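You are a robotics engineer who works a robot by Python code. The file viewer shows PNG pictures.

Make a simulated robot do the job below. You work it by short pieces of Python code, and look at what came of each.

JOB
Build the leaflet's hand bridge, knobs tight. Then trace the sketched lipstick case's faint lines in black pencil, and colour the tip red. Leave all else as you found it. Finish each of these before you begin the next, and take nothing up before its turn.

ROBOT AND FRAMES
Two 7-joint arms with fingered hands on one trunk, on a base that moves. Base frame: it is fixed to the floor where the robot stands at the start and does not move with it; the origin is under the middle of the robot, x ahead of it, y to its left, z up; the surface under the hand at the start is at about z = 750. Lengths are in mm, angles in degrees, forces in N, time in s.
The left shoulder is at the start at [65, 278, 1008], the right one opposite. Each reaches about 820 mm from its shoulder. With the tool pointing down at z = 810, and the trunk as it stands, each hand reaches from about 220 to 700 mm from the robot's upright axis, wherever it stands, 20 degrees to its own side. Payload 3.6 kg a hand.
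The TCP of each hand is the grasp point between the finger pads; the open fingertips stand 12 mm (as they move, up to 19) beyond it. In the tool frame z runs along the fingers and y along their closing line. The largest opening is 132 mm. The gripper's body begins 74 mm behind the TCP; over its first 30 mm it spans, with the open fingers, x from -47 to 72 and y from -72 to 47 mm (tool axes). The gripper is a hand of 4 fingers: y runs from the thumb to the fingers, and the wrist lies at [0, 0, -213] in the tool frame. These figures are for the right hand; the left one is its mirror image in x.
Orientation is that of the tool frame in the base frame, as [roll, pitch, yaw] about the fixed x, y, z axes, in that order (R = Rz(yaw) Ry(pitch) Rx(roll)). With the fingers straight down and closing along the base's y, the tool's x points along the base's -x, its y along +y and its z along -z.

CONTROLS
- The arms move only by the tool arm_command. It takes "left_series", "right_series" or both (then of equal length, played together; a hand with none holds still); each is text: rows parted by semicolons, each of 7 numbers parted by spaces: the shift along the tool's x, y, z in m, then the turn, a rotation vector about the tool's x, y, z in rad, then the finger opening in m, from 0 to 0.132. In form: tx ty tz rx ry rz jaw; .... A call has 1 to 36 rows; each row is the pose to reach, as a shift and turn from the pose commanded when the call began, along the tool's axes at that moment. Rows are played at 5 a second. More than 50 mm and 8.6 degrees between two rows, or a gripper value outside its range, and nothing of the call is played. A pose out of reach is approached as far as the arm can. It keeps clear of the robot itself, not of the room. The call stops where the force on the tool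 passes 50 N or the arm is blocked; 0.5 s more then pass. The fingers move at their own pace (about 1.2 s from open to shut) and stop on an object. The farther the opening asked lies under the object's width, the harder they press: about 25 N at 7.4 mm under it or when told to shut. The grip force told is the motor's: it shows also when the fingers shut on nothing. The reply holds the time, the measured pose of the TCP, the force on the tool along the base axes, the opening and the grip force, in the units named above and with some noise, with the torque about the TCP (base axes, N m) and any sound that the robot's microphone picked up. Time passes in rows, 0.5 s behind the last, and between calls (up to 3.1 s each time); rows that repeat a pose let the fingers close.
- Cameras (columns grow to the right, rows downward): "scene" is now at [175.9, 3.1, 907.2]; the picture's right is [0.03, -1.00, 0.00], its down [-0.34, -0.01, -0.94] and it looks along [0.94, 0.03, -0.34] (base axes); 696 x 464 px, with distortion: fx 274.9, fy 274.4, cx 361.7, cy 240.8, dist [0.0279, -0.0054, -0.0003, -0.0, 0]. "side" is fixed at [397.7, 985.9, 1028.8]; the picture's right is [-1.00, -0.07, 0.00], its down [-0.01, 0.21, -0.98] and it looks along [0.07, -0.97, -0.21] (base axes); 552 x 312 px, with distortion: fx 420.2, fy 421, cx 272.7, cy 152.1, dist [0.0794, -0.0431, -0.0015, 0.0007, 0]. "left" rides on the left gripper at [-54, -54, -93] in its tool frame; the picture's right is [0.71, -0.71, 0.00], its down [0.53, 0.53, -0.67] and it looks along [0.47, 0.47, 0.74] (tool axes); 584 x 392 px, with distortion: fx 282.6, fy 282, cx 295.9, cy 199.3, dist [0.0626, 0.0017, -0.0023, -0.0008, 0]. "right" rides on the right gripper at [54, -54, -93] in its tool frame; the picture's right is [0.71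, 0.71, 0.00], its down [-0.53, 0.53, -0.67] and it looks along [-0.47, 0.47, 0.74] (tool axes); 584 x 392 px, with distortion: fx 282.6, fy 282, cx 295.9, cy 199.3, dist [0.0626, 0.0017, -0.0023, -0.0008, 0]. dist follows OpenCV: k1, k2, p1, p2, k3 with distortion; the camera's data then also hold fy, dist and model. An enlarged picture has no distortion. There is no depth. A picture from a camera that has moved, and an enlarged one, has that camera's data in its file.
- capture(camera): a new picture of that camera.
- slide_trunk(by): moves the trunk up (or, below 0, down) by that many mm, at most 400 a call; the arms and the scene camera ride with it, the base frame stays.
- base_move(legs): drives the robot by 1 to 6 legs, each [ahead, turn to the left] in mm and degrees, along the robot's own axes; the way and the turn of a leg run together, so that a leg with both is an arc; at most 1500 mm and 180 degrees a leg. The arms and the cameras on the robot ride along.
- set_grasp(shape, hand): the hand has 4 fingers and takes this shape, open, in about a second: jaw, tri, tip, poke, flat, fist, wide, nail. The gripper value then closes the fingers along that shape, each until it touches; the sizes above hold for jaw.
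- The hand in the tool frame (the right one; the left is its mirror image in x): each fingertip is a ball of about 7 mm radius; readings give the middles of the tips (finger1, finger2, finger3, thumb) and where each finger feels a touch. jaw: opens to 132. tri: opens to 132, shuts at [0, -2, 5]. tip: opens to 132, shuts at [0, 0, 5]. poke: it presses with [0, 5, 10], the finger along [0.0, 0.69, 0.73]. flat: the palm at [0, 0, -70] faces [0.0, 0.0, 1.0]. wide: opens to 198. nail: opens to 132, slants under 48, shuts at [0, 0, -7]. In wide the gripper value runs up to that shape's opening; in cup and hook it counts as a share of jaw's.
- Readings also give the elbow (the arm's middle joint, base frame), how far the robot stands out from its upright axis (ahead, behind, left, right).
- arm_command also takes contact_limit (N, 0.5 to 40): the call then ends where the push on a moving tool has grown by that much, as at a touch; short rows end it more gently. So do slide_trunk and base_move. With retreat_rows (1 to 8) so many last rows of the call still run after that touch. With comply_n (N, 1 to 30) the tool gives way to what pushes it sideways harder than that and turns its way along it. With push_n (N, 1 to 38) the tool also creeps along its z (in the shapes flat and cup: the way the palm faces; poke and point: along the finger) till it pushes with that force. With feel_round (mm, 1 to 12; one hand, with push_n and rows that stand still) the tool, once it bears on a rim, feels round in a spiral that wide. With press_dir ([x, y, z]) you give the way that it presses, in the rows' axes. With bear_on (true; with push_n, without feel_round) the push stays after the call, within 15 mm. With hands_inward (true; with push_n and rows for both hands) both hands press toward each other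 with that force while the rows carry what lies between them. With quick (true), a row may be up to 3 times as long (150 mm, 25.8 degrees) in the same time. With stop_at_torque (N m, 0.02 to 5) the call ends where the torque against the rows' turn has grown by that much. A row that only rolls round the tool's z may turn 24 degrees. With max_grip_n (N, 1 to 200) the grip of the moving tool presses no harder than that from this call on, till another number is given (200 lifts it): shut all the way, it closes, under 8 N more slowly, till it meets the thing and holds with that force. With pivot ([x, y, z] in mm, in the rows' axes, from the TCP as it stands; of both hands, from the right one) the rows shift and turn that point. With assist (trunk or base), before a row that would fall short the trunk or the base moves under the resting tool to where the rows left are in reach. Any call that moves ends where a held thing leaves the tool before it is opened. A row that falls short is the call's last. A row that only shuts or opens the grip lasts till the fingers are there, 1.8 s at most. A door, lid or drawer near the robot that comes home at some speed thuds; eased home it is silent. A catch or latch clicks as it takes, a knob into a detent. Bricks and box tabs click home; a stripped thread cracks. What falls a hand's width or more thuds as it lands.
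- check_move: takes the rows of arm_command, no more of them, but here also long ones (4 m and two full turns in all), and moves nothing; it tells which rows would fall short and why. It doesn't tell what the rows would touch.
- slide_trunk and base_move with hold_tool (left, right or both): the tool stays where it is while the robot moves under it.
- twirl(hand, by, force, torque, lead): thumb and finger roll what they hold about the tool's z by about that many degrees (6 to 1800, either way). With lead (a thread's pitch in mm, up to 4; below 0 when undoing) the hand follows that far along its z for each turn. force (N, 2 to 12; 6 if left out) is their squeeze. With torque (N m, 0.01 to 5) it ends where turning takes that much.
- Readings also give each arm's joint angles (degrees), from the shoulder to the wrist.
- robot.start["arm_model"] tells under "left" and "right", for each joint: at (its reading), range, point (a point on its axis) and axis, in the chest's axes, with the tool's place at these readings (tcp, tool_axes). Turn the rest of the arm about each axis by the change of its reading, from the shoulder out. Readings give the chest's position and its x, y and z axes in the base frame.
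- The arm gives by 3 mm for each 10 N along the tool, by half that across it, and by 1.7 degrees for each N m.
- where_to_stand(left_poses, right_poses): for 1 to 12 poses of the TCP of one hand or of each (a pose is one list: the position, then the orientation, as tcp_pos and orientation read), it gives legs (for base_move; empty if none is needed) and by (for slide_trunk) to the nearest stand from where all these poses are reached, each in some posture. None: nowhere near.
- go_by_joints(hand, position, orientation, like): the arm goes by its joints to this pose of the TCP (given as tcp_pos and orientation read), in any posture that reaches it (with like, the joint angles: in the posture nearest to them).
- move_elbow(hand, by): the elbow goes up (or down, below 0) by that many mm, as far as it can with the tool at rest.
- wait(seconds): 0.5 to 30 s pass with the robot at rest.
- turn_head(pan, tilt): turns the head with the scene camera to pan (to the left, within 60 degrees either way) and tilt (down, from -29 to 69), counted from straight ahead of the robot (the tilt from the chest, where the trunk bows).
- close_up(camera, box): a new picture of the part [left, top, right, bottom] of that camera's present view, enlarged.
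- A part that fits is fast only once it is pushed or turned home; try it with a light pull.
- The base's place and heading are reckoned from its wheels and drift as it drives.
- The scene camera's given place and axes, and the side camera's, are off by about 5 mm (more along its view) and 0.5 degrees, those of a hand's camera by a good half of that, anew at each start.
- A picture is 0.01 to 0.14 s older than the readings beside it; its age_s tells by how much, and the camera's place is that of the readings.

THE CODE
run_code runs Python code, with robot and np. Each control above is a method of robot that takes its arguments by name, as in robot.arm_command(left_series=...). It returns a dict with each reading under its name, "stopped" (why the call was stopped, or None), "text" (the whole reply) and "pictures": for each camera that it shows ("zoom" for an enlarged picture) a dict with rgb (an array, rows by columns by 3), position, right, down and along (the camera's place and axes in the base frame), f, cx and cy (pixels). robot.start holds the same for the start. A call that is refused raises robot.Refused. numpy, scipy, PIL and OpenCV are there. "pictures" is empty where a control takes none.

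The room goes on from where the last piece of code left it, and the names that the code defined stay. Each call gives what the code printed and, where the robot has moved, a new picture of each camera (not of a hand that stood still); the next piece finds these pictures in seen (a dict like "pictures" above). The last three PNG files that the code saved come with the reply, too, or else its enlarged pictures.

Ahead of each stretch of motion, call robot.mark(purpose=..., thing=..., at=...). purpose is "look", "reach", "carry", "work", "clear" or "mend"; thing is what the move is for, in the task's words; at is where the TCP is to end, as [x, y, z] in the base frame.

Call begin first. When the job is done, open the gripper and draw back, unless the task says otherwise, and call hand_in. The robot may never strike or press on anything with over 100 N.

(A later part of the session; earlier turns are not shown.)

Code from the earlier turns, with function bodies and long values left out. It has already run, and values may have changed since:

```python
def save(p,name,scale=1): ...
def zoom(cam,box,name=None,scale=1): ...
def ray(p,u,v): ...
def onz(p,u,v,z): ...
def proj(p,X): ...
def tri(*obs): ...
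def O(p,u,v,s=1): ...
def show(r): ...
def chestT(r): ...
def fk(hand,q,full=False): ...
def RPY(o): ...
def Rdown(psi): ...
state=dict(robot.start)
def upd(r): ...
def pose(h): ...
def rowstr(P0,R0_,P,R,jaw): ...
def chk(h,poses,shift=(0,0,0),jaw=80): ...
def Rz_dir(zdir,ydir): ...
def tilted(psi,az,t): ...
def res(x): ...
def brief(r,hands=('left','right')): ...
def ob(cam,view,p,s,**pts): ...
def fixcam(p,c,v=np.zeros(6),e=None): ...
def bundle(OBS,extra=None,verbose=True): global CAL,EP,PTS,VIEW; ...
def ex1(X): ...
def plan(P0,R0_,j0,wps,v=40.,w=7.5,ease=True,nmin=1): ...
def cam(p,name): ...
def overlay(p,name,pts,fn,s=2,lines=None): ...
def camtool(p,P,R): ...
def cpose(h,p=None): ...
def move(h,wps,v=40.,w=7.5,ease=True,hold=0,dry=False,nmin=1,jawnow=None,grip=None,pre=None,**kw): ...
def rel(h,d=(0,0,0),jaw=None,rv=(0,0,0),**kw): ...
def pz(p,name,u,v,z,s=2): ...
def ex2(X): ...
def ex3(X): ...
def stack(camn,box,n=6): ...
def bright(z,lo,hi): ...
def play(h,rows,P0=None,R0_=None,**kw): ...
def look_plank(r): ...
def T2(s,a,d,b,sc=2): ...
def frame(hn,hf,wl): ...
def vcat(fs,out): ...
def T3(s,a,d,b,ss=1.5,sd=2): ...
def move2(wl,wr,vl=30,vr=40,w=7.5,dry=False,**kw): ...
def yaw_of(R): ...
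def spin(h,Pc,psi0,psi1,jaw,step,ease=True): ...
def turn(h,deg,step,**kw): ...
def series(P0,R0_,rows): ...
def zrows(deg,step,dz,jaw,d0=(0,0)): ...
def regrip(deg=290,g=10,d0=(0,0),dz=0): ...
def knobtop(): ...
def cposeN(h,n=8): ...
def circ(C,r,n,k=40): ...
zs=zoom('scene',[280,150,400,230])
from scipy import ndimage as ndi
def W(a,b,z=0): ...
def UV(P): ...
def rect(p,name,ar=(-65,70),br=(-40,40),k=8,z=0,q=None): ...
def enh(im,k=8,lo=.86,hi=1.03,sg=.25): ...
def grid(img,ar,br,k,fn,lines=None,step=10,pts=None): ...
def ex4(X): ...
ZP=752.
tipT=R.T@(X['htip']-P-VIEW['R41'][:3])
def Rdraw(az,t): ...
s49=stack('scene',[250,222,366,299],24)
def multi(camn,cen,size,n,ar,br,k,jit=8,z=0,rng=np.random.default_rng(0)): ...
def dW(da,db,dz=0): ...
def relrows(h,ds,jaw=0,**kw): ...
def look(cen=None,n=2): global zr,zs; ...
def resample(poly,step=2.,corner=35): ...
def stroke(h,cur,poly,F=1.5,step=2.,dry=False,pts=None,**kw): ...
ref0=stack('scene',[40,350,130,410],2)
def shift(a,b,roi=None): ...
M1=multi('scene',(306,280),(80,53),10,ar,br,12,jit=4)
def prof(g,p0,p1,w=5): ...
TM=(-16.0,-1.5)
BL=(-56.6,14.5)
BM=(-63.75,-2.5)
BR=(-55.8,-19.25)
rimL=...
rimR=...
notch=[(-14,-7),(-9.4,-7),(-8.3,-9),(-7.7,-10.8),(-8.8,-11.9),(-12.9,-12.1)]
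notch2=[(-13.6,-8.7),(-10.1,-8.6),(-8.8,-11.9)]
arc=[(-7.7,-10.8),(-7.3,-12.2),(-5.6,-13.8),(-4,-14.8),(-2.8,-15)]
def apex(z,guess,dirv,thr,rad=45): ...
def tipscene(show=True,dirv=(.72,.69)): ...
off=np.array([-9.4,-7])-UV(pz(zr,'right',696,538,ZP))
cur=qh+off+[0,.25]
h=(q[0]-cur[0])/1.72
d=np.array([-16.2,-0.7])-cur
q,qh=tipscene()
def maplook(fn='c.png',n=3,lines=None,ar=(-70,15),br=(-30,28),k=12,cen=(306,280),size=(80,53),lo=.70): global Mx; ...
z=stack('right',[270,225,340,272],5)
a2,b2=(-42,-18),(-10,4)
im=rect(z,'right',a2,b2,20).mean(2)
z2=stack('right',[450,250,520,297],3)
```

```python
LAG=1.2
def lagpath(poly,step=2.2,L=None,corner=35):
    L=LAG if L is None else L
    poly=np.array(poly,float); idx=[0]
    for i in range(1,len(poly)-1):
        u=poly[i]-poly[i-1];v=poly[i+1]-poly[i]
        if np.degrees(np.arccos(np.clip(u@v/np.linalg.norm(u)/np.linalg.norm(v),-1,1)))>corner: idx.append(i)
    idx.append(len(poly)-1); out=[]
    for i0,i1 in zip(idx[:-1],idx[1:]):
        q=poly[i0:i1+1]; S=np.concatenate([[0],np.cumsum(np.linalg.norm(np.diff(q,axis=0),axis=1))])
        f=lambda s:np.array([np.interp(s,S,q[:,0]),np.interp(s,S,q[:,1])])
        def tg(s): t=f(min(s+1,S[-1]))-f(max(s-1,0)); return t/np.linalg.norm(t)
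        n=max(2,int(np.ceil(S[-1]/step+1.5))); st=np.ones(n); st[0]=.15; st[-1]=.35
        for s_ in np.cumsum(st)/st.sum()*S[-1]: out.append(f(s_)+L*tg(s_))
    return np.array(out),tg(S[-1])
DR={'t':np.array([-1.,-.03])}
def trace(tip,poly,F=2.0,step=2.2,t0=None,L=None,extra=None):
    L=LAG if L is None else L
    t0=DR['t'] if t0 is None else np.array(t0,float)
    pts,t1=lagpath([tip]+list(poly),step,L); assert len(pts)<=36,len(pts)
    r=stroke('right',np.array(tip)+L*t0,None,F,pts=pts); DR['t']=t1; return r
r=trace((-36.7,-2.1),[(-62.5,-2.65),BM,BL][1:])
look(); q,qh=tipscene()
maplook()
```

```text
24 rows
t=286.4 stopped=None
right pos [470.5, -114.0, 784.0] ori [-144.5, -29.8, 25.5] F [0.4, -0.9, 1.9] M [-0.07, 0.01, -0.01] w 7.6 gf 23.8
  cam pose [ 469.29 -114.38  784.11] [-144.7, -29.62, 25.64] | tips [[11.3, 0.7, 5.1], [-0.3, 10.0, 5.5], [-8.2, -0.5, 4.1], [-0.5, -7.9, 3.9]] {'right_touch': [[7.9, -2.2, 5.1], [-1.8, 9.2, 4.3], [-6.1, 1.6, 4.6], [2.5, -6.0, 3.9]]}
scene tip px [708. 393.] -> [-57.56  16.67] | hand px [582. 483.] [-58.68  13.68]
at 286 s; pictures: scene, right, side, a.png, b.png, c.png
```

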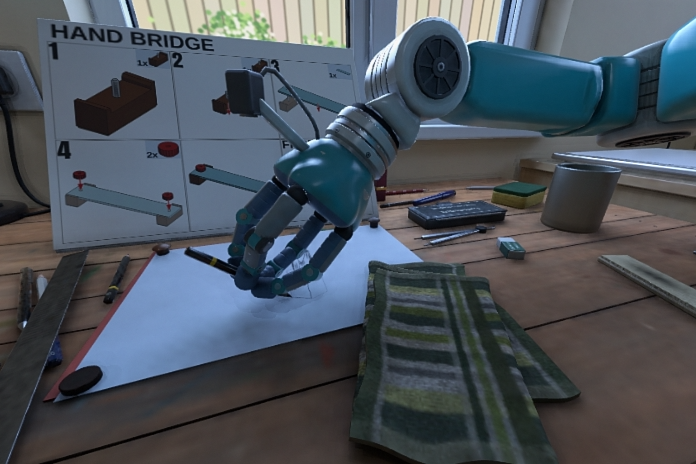

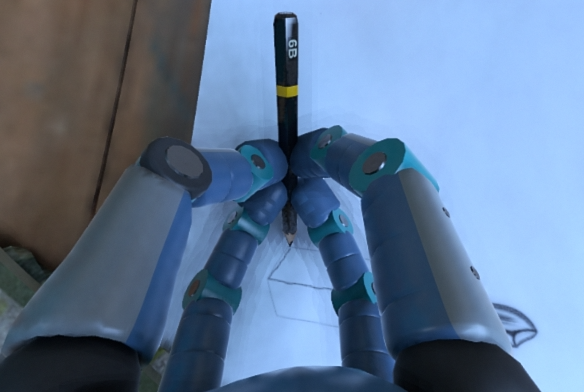

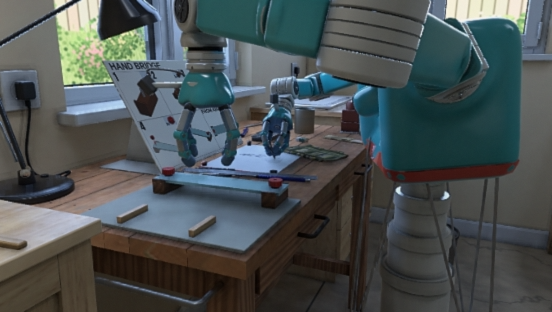

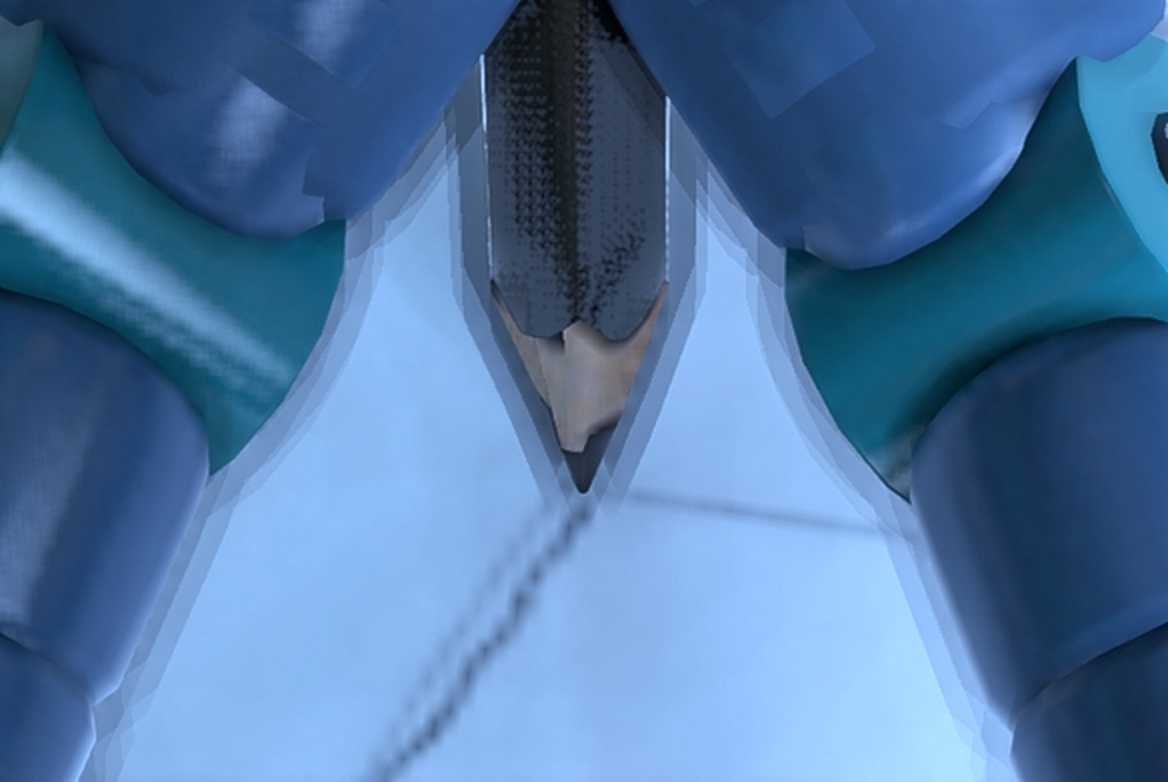

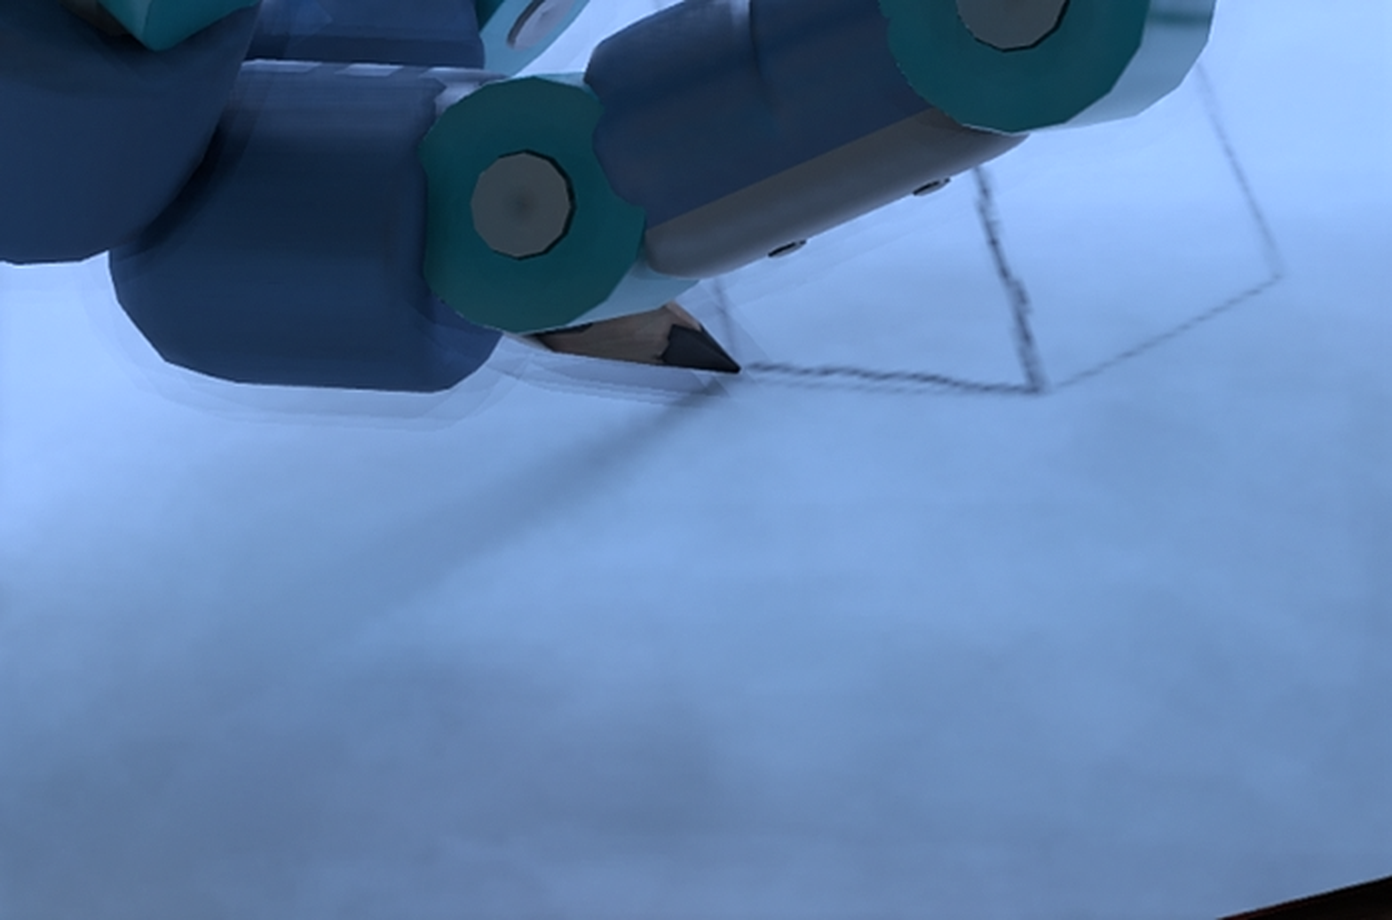

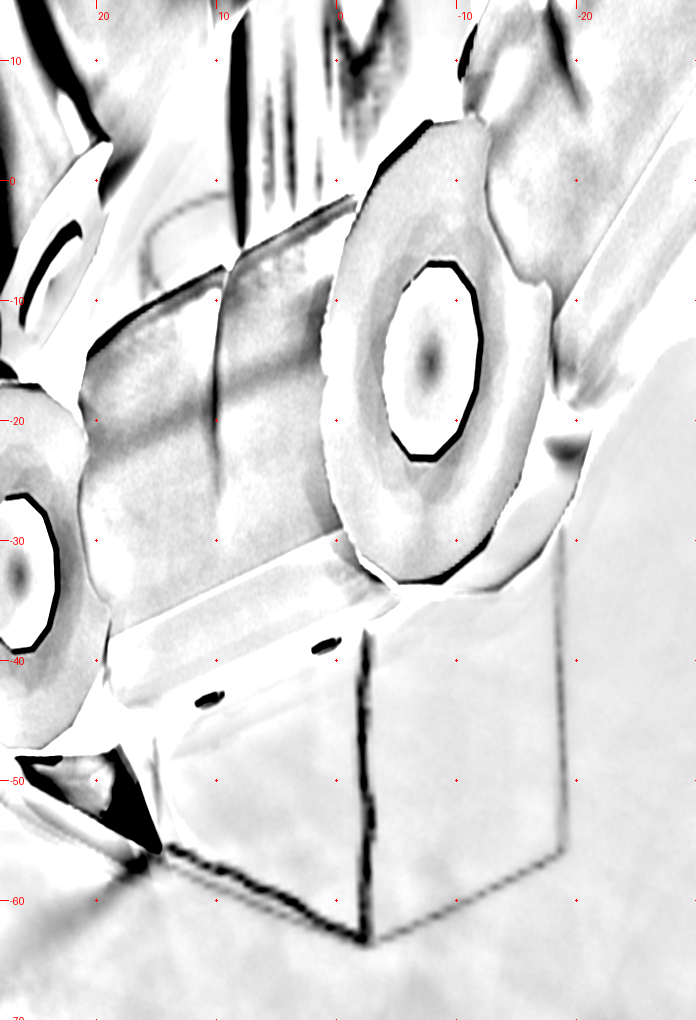

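```python
LAG=np.array([.55,1.0])
def tipscene(dirv=(.78,.62),gs=None,gh=None):
    P,R=cpose('right'); c=cam(zs,'scene')
    uh=apex(zr,DR.get('uh',(291,240)) if gh is None else gh,(0,1),.62,26); qh=UV(onz(cam(zr,'right'),*uh,ZP)); DR['uh']=(uh[0],uh[1]-4)
    u=apex(zs,proj(c,onz(cam(zr,'right'),*uh,ZP)+dW(2,1.5))[0] if gs is None else gs,dirv,.5,38); q=UV(onz(c,*u,ZP))
    print('scene tip px',np.round(np.array(u)*2+.5),'->',q.round(2),'| hand px',np.round(np.array(uh)*2+.5),qh.round(2)); return q,qh
q,qh=tipscene()
assert np.linalg.norm(q-[-55.9,14.7])<.8
r=trace(q,[(-53,14.65),(-30.8,15.3),(-12,15.65)],step=2.4)
look(); q,qh=tipscene()
maplook()
```

```text
scene tip px [738. 372.] -> [-55.95  14.71] | hand px [582. 493.] [-58.6   13.27]
20 rows
t=290.9 stopped=None
right pos [513.2, -129.2, 785.5] ori [-144.5, -29.8, 25.5] F [-0.7, -0.1, 0.8] M [-0.02, 0.03, 0.0] w 7.6 gf 23.8
  cam pose [ 512.23 -129.11  786.32] [-144.67, -29.65, 25.51] | tips [[11.3, 0.7, 5.1], [-0.1, 11.0, 3.9], [-8.2, -0.5, 4.1], [-0.5, -7.9, 3.9]] {'right_touch': [[8.0, -1.2, 4.8], [-2.0, 7.9, 3.6], [-6.4, 2.3, 4.1], [1.6, -5.9, 3.6]]}
scene tip px [744. 410.] -> [-11.23  14.51] | hand px [574. 489.] [-13.69  13.69]
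at 291 s; pictures: scene, right, side, a.png, b.png, c.png
```

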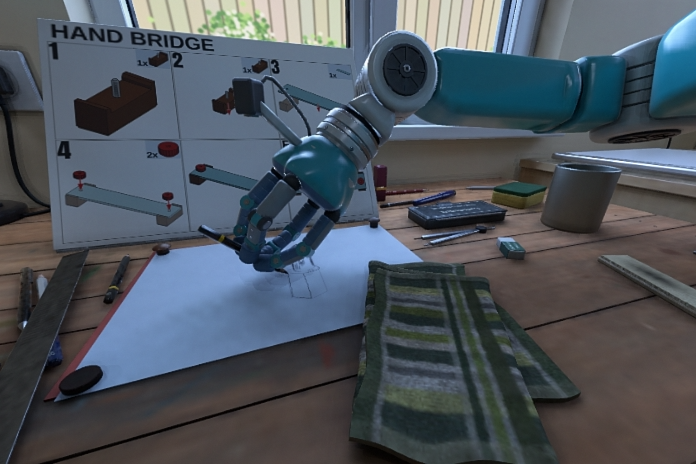

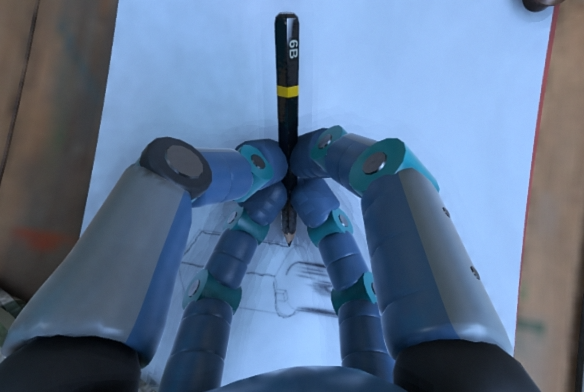

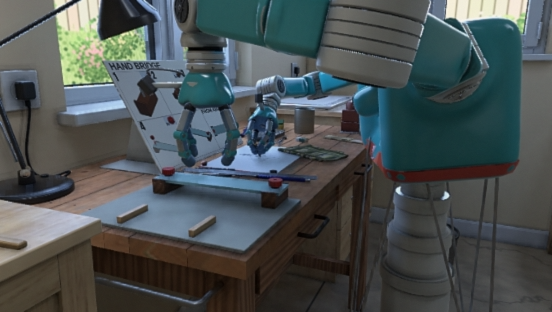

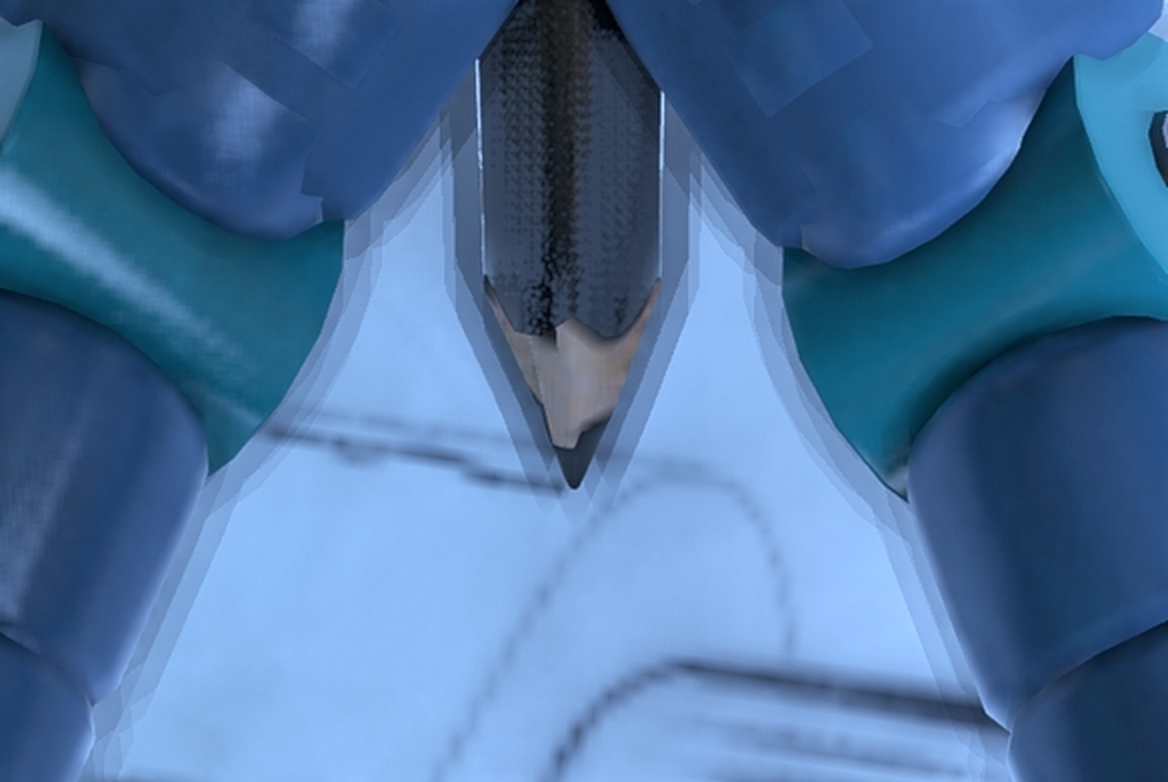

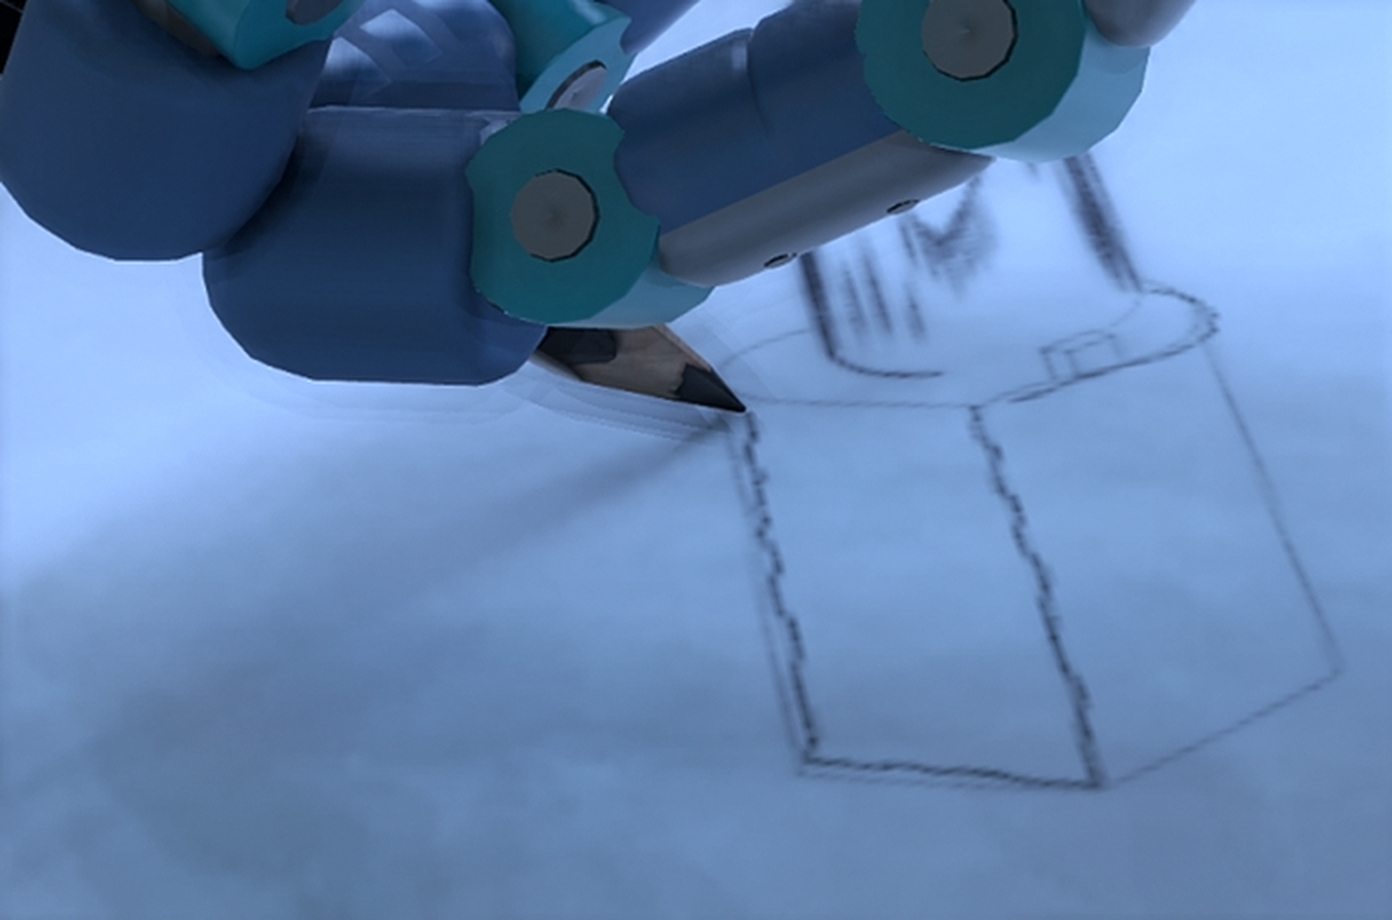

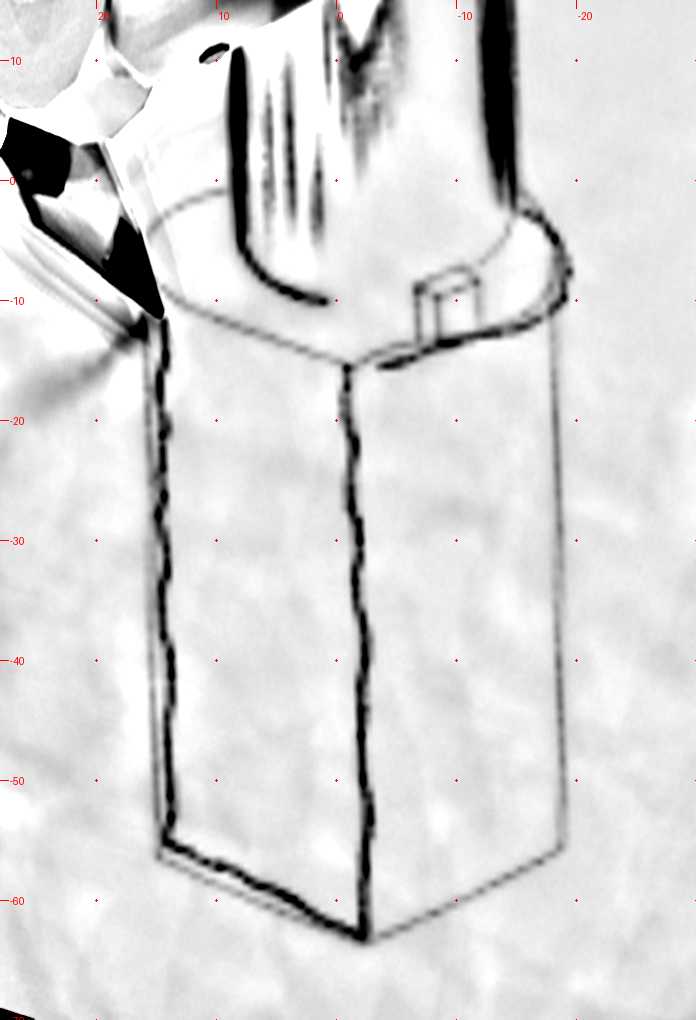

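```python
def dens(poly,d=.5):
    poly=np.array(poly,float); S=np.concatenate([[0],np.cumsum(np.linalg.norm(np.diff(poly,axis=0),axis=1))]); s=np.arange(0,S[-1],d)
    return np.stack([np.interp(s,S,poly[:,0]),np.interp(s,S,poly[:,1])],1)
def register(img,polys,ar=(-70,15),br=(-30,28),k=12):
    e=enh(img,k,.7,1.03,.15); pts=np.vstack([dens(p) for p in polys]); best=(1e9,)
    for da in np.arange(-1.5,1.51,.05):
        for db in np.arange(-1.5,1.51,.05):
            v=ndi.map_coordinates(e,[(ar[1]-pts[:,0]-da)*k,(br[1]-pts[:,1]-db)*k],order=1).mean()
            if v<best[0]: best=(v,da,db)
    return np.round(best[1:],2)
fixedR=[[(-15,-18.4),(-35,-18.8),BR,(-62.5,-5)]]
print('M1',register(M1,fixedR),'now',register(Mx,fixedR),register(Mx,[rimL[1:5],notch[:3],notch2]))
n0=stack('scene',[40,350,130,410],2); print(shift(ref0,n0,(100,80,520,400)),shift(ref0,n0,(40,0,200,140)))
print(state['chest position'],zs['position'],s49['position'])
```

```text
M1 [-0.3  0. ] now [-0.05  0.25] [0.35 0.2 ]
(array([-0.92, -2.25], dtype=float32), 0.998) (array([ 0.53, -0.29], dtype=float32), 0.996)
[129.7, 0.8, 1008.5] [261.  -59.1 911.3] [261.1 -59.1 911.2]
at 291 s; pictures: 845_zoom.png, 846_zoom.png
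```

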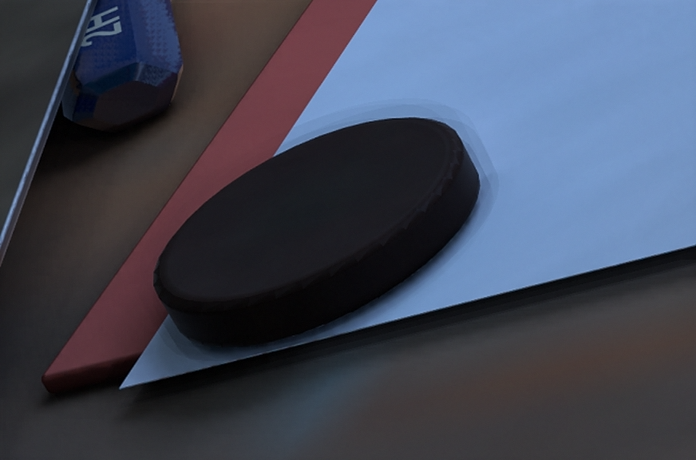

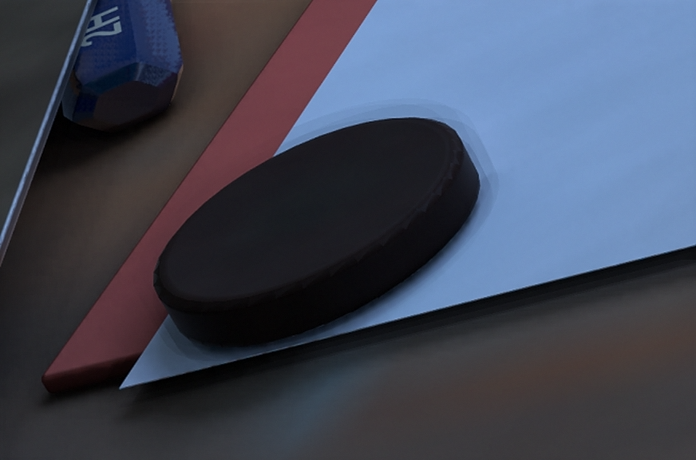

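```python
OFF=np.array([.3,.22]); DR['t']=np.array([1.,0])
r=trace(q-OFF,[(-8.6,15.0),(-10.6,12.8),(-11.9,9.8),(-13.5,5.4),(-14.8,1.8),TM],step=1.8)
look(); q,qh=tipscene(); print(q-OFF)
maplook(ar=(-30,6),br=(-24,21),k=22,cen=(303,271),size=(60,40))
```

```text
16 rows
t=294.6 stopped=None
right pos [504.1, -143.7, 784.2] ori [-144.5, -29.8, 25.6] F [-0.8, 1.2, 1.4] M [-0.05, -0.04, 0.0] w 7.6 gf 23.9
  cam pose [ 502.75 -142.6   785.03] [-144.65, -29.73, 25.6] | tips [[11.3, 0.7, 5.1], [1.0, 11.5, 5.0], [-8.2, -0.5, 4.1], [-0.5, -7.9, 3.9]] {'right_touch': [[8.2, -2.5, 4.9], [-2.4, 7.6, 3.6], [-5.7, 2.3, 4.3], [1.9, -5.6, 4.9]]}
scene tip px [758. 408.] -> [-16.25  -1.74] | hand px [584. 487.] [-17.59  -1.85]
[-16.55  -1.96]
at 295 s; pictures: scene, right, side, a.png, b.png, c.png
```

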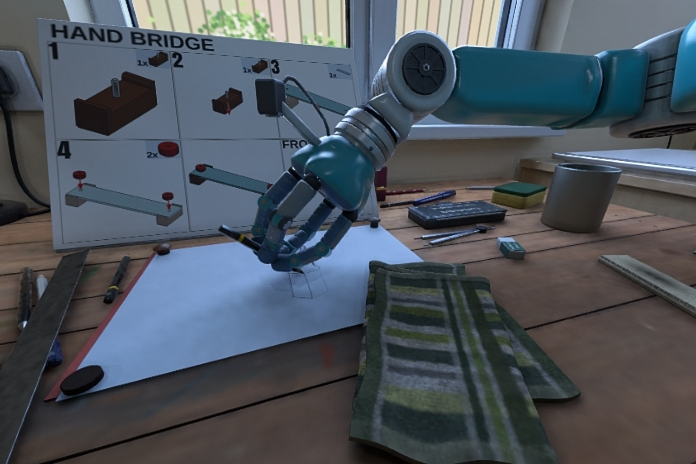

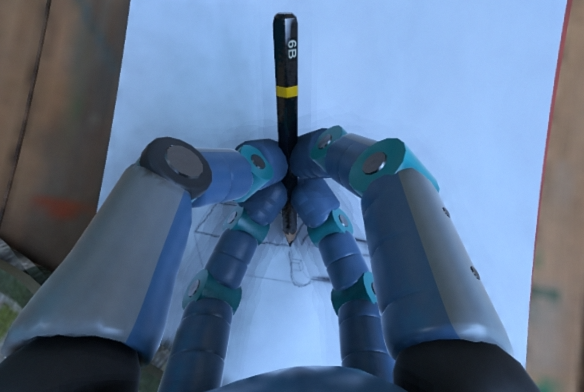

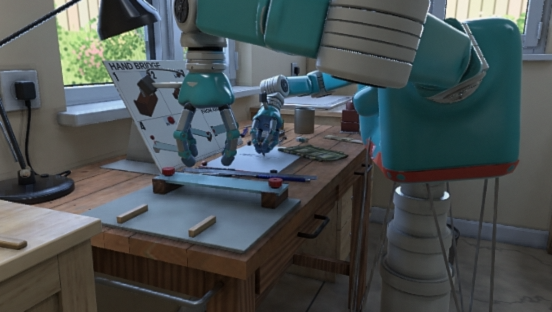

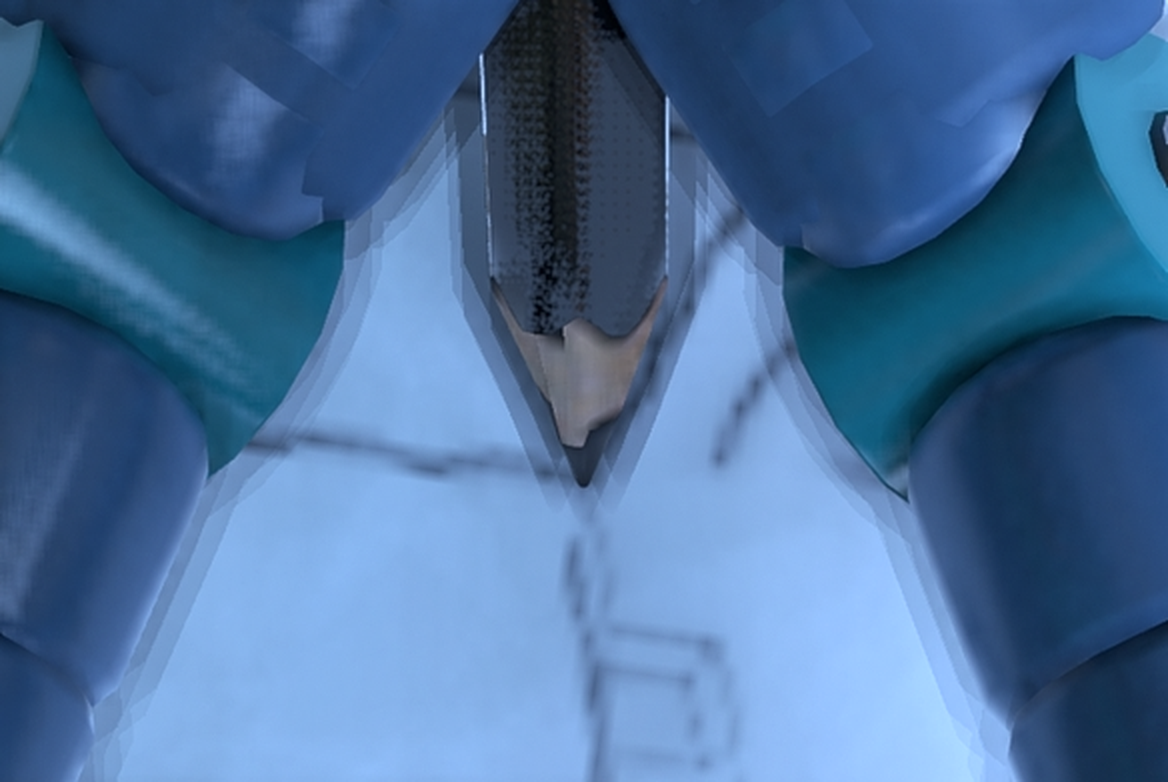

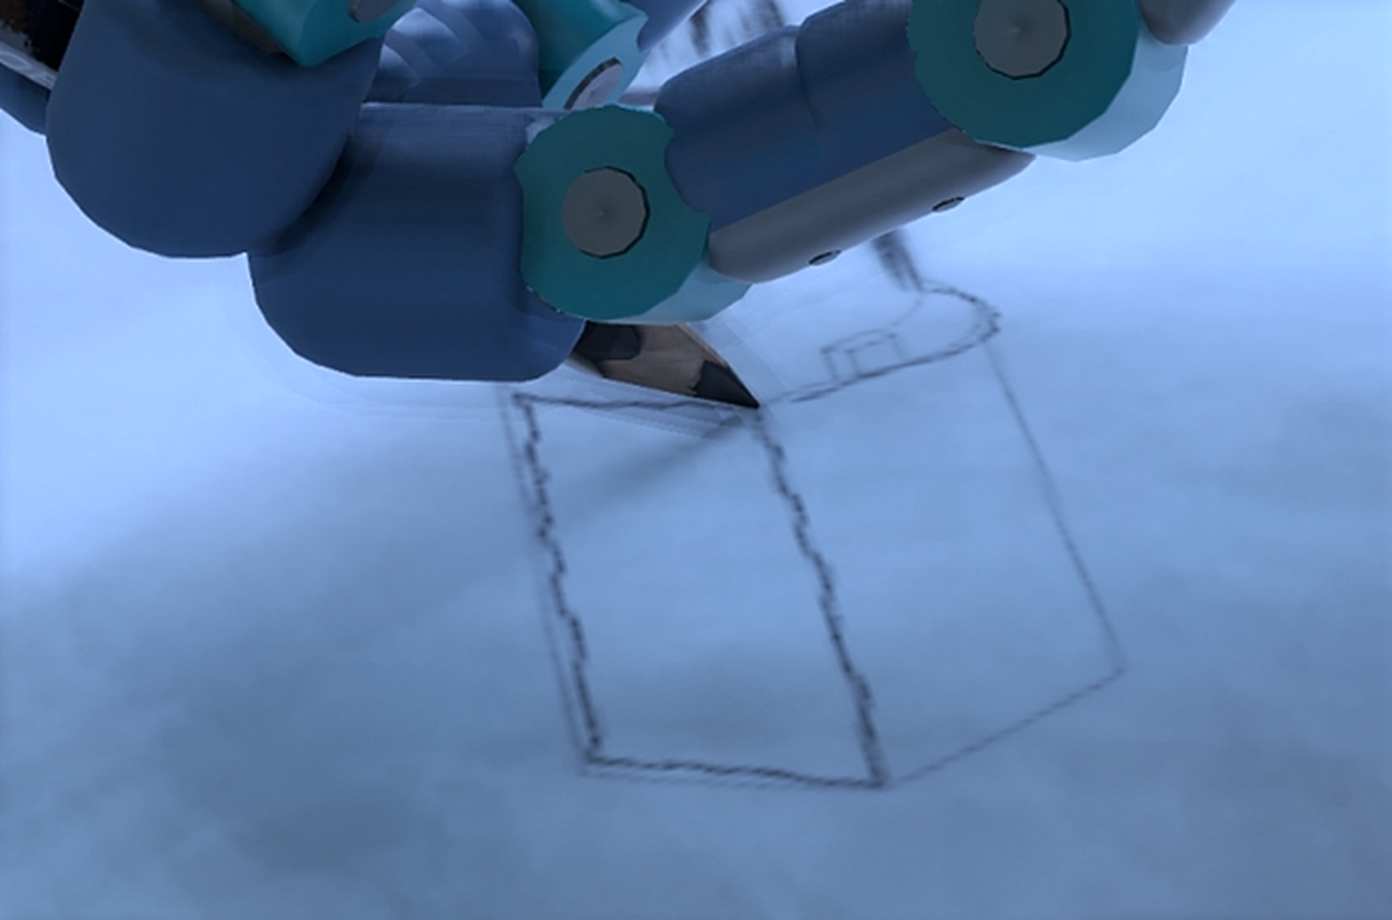

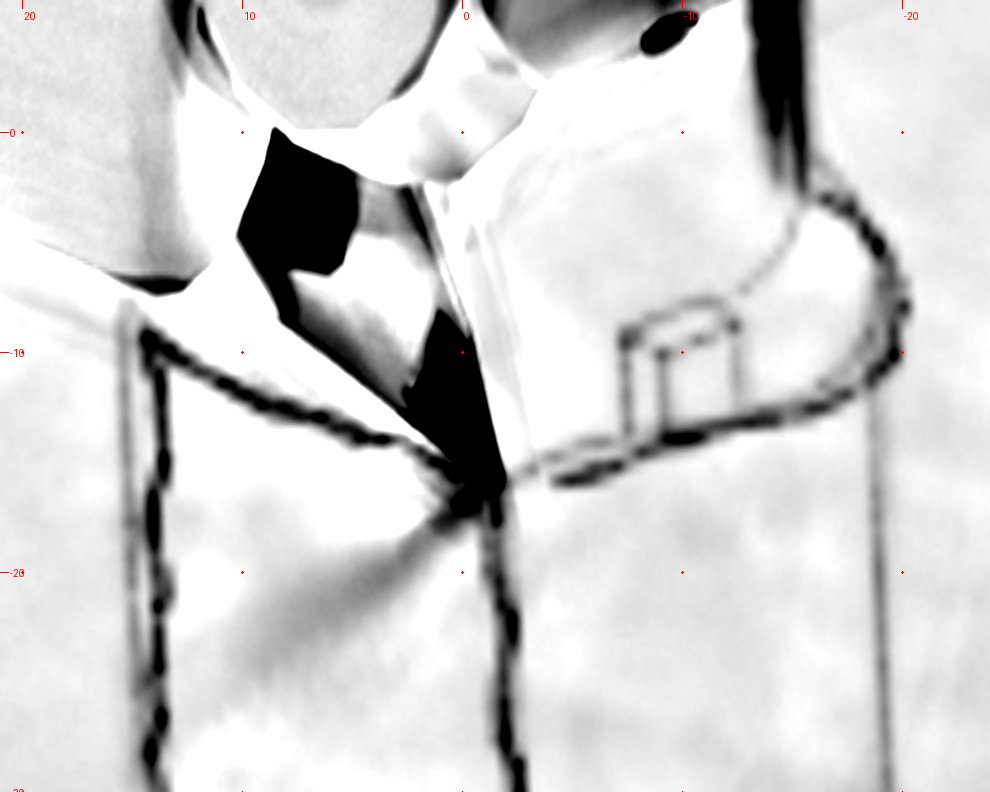

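```python
OFF=register(Mx,[[(-13,-18.35),(-29,-18.7)],notch[:3],notch2,arc],(-30,6),(-24,21),22); print(OFF,q-OFF)
LAG=np.array([.55,.35]); SC=np.array([1.01,1.035])
def trace(tip,poly,F=2.0,step=2.2,t0=None,L=None):
    L=LAG if L is None else L
    t0=DR['t'] if t0 is None else np.array(t0,float); tip=np.array(tip,float)
    pts,t1=lagpath([tip]+[tip+(np.array(p)-tip)*SC for p in poly],step,L); assert len(pts)<=36,len(pts)
    r=stroke('right',tip+L*t0,None,F,pts=pts); DR['t']=t1; return r
r=trace(q-OFF,rimR[1:-1]+[(-2.0,-15.7)],step=1.7)
look(); q,qh=tipscene()
maplook(ar=(-30,6),br=(-24,21),k=22,cen=(303,271),size=(60,40))
```

```text
[-0.05 -0.45] [-16.2   -1.29]
18 rows
t=298.7 stopped=None
right pos [511.2, -162.2, 782.8] ori [-144.6, -29.7, 25.4] F [-0.4, 0.0, 1.1] M [-0.03, 0.0, -0.01] w 7.6 gf 24.5
  cam pose [ 510.45 -162.2   782.42] [-144.65, -29.61, 25.51] | tips [[11.3, 0.7, 5.1], [1.0, 11.5, 5.0], [-8.2, -0.5, 4.1], [-0.5, -7.9, 3.9]] {'right_touch': [[8.0, -1.8, 5.3], [-1.8, 8.4, 4.2], [-5.8, 1.8, 3.9], [1.8, -5.9, 4.6]]}
scene tip px [746. 372.] -> [ -1.56 -17.5 ] | hand px [578. 523.] [ -3.76 -18.98]
at 299 s; pictures: scene, right, side, a.png, b.png, c.png
```

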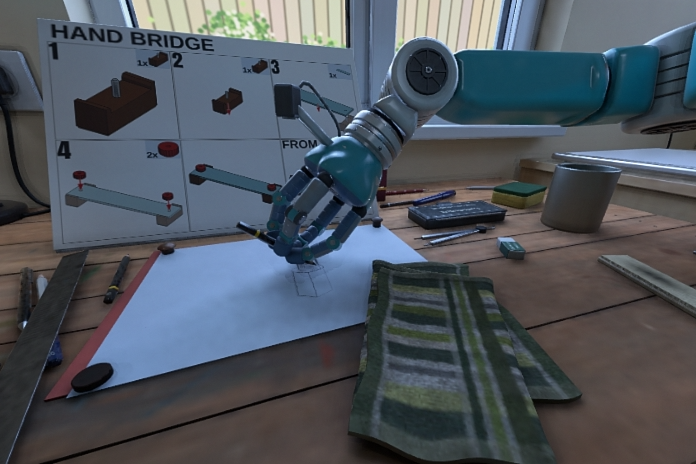

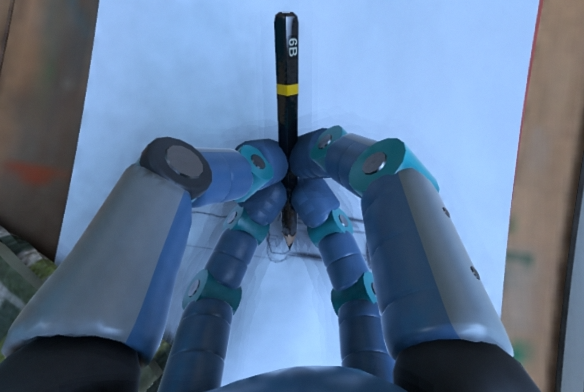

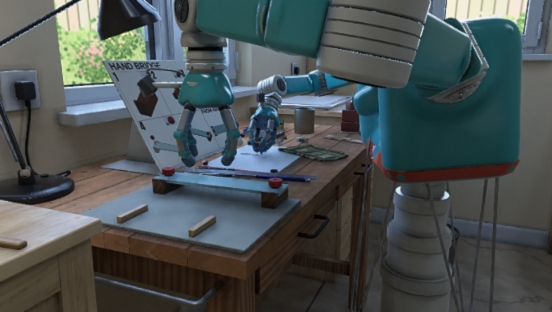

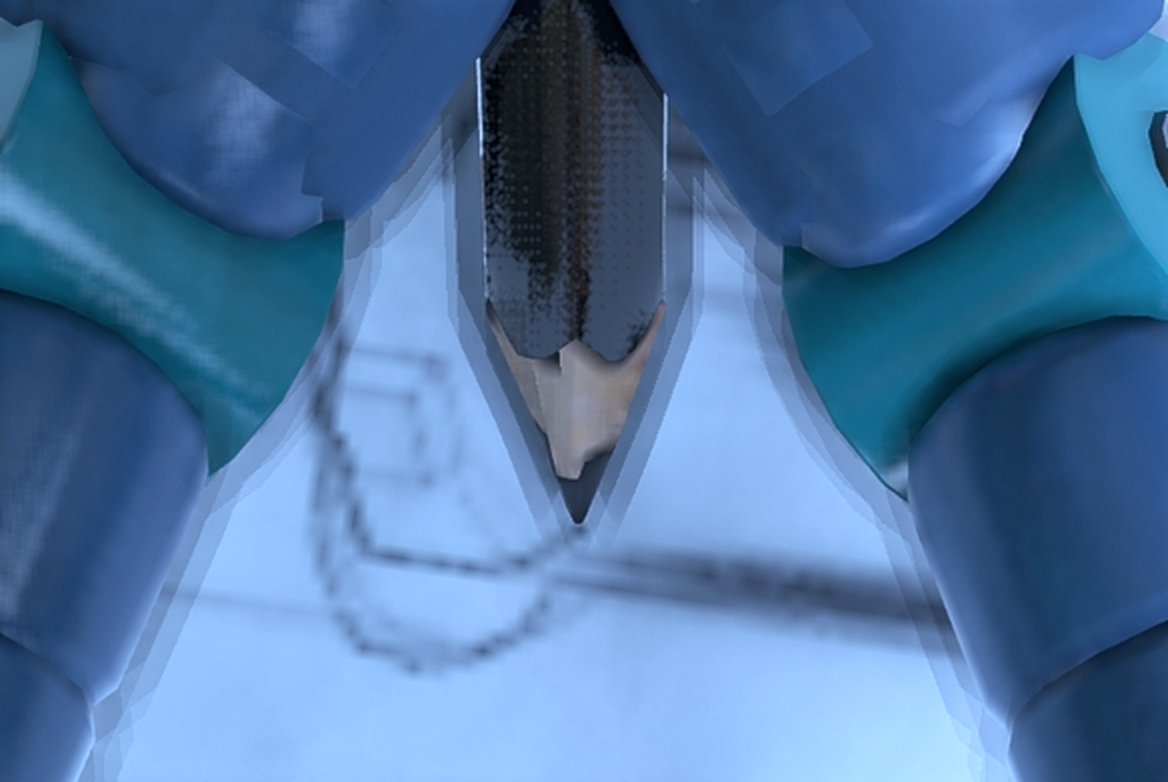

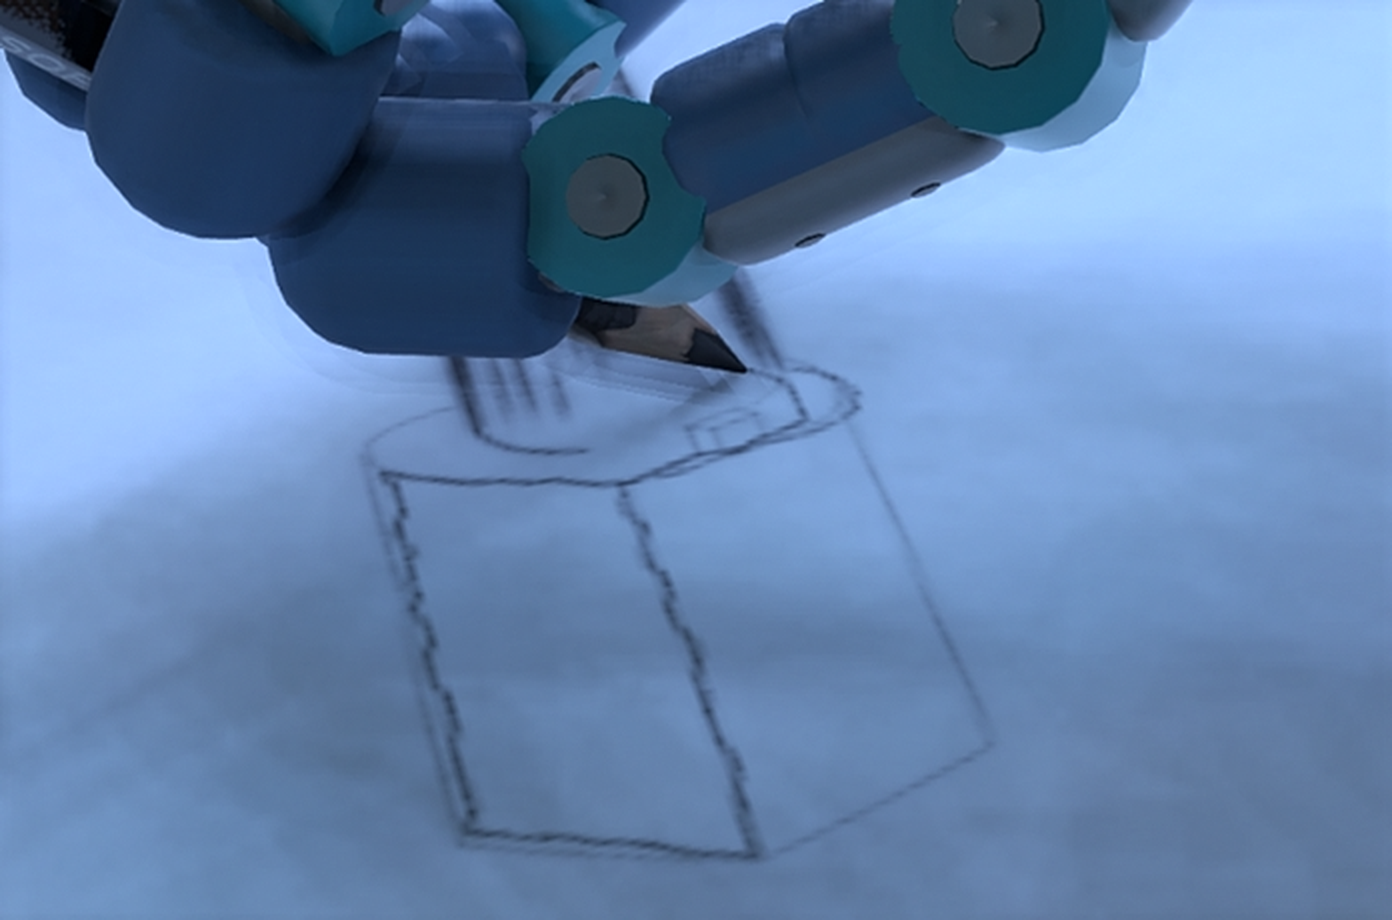

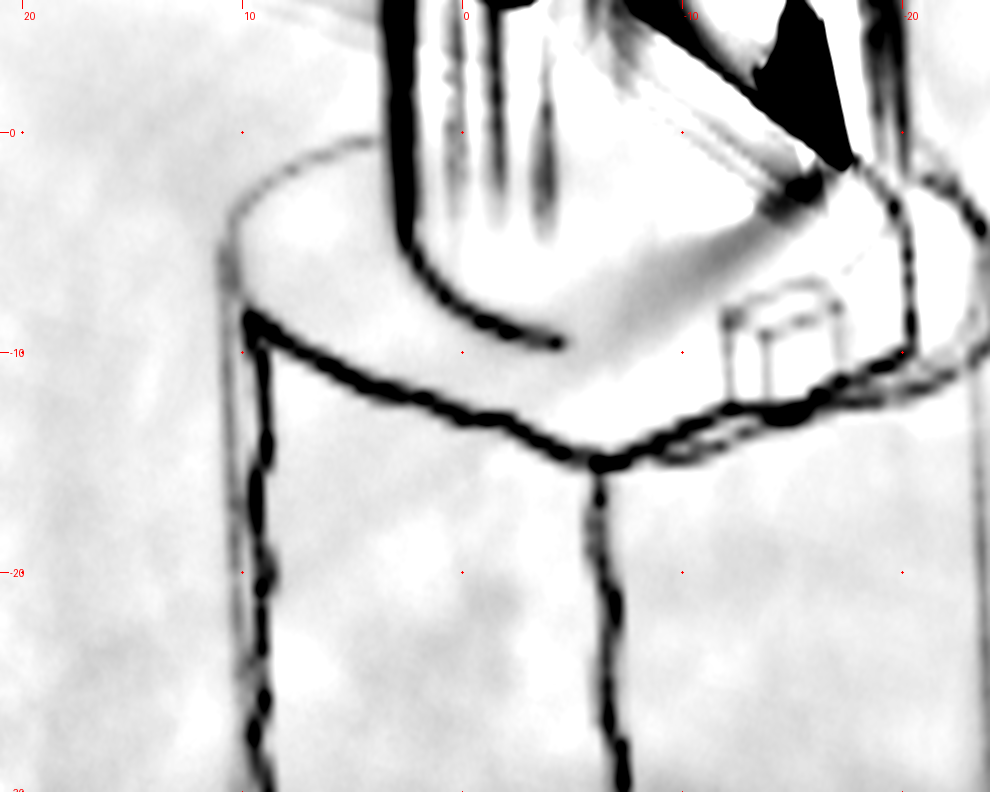

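```python
ps=robot.capture(camera='scene')['pictures']['scene']; save(ps,'a.png',2)
for n,uv,z in (('disc',(184,752),757),('NL',(134,796),752),('FL',(322,500),752),('knobFL',(335,505),752),('FR',(768,450),752),('cup',(1145,445),751),('eraser',(1022,500),755)): 
    Xp=pz(ps,'scene',*uv,z); print(n,Xp.round(0),UV(Xp).round(0))
P,R=cpose('right')
uh=apex(zr,DR['uh'],(0,1),.62,26); tipw=W(*q); tipT=R.T@(tipw-P); print(tipT, np.degrees(np.arcsin((P+R@[0.5,.5,4.5]-tipw)[2]/np.linalg.norm(P+R@[0.5,.5,4.5]-tipw))))
```

```text
disc [459.  -7. 757.] [-109.  139.]
NL [455.   4. 752.] [-117.  149.]
FL [660. -57. 752.] [ 97. 160.]
knobFL [647. -62. 752.] [ 87. 151.]
FR [ 560. -342.  752.] [  98. -142.]
cup [ 385. -597.  751.] [  20. -441.]
eraser [ 391. -404.  755.] [ -40. -257.]
[-28.    31.22   1.25] 40.37868158118492
at 299 s; pictures: a.png
```

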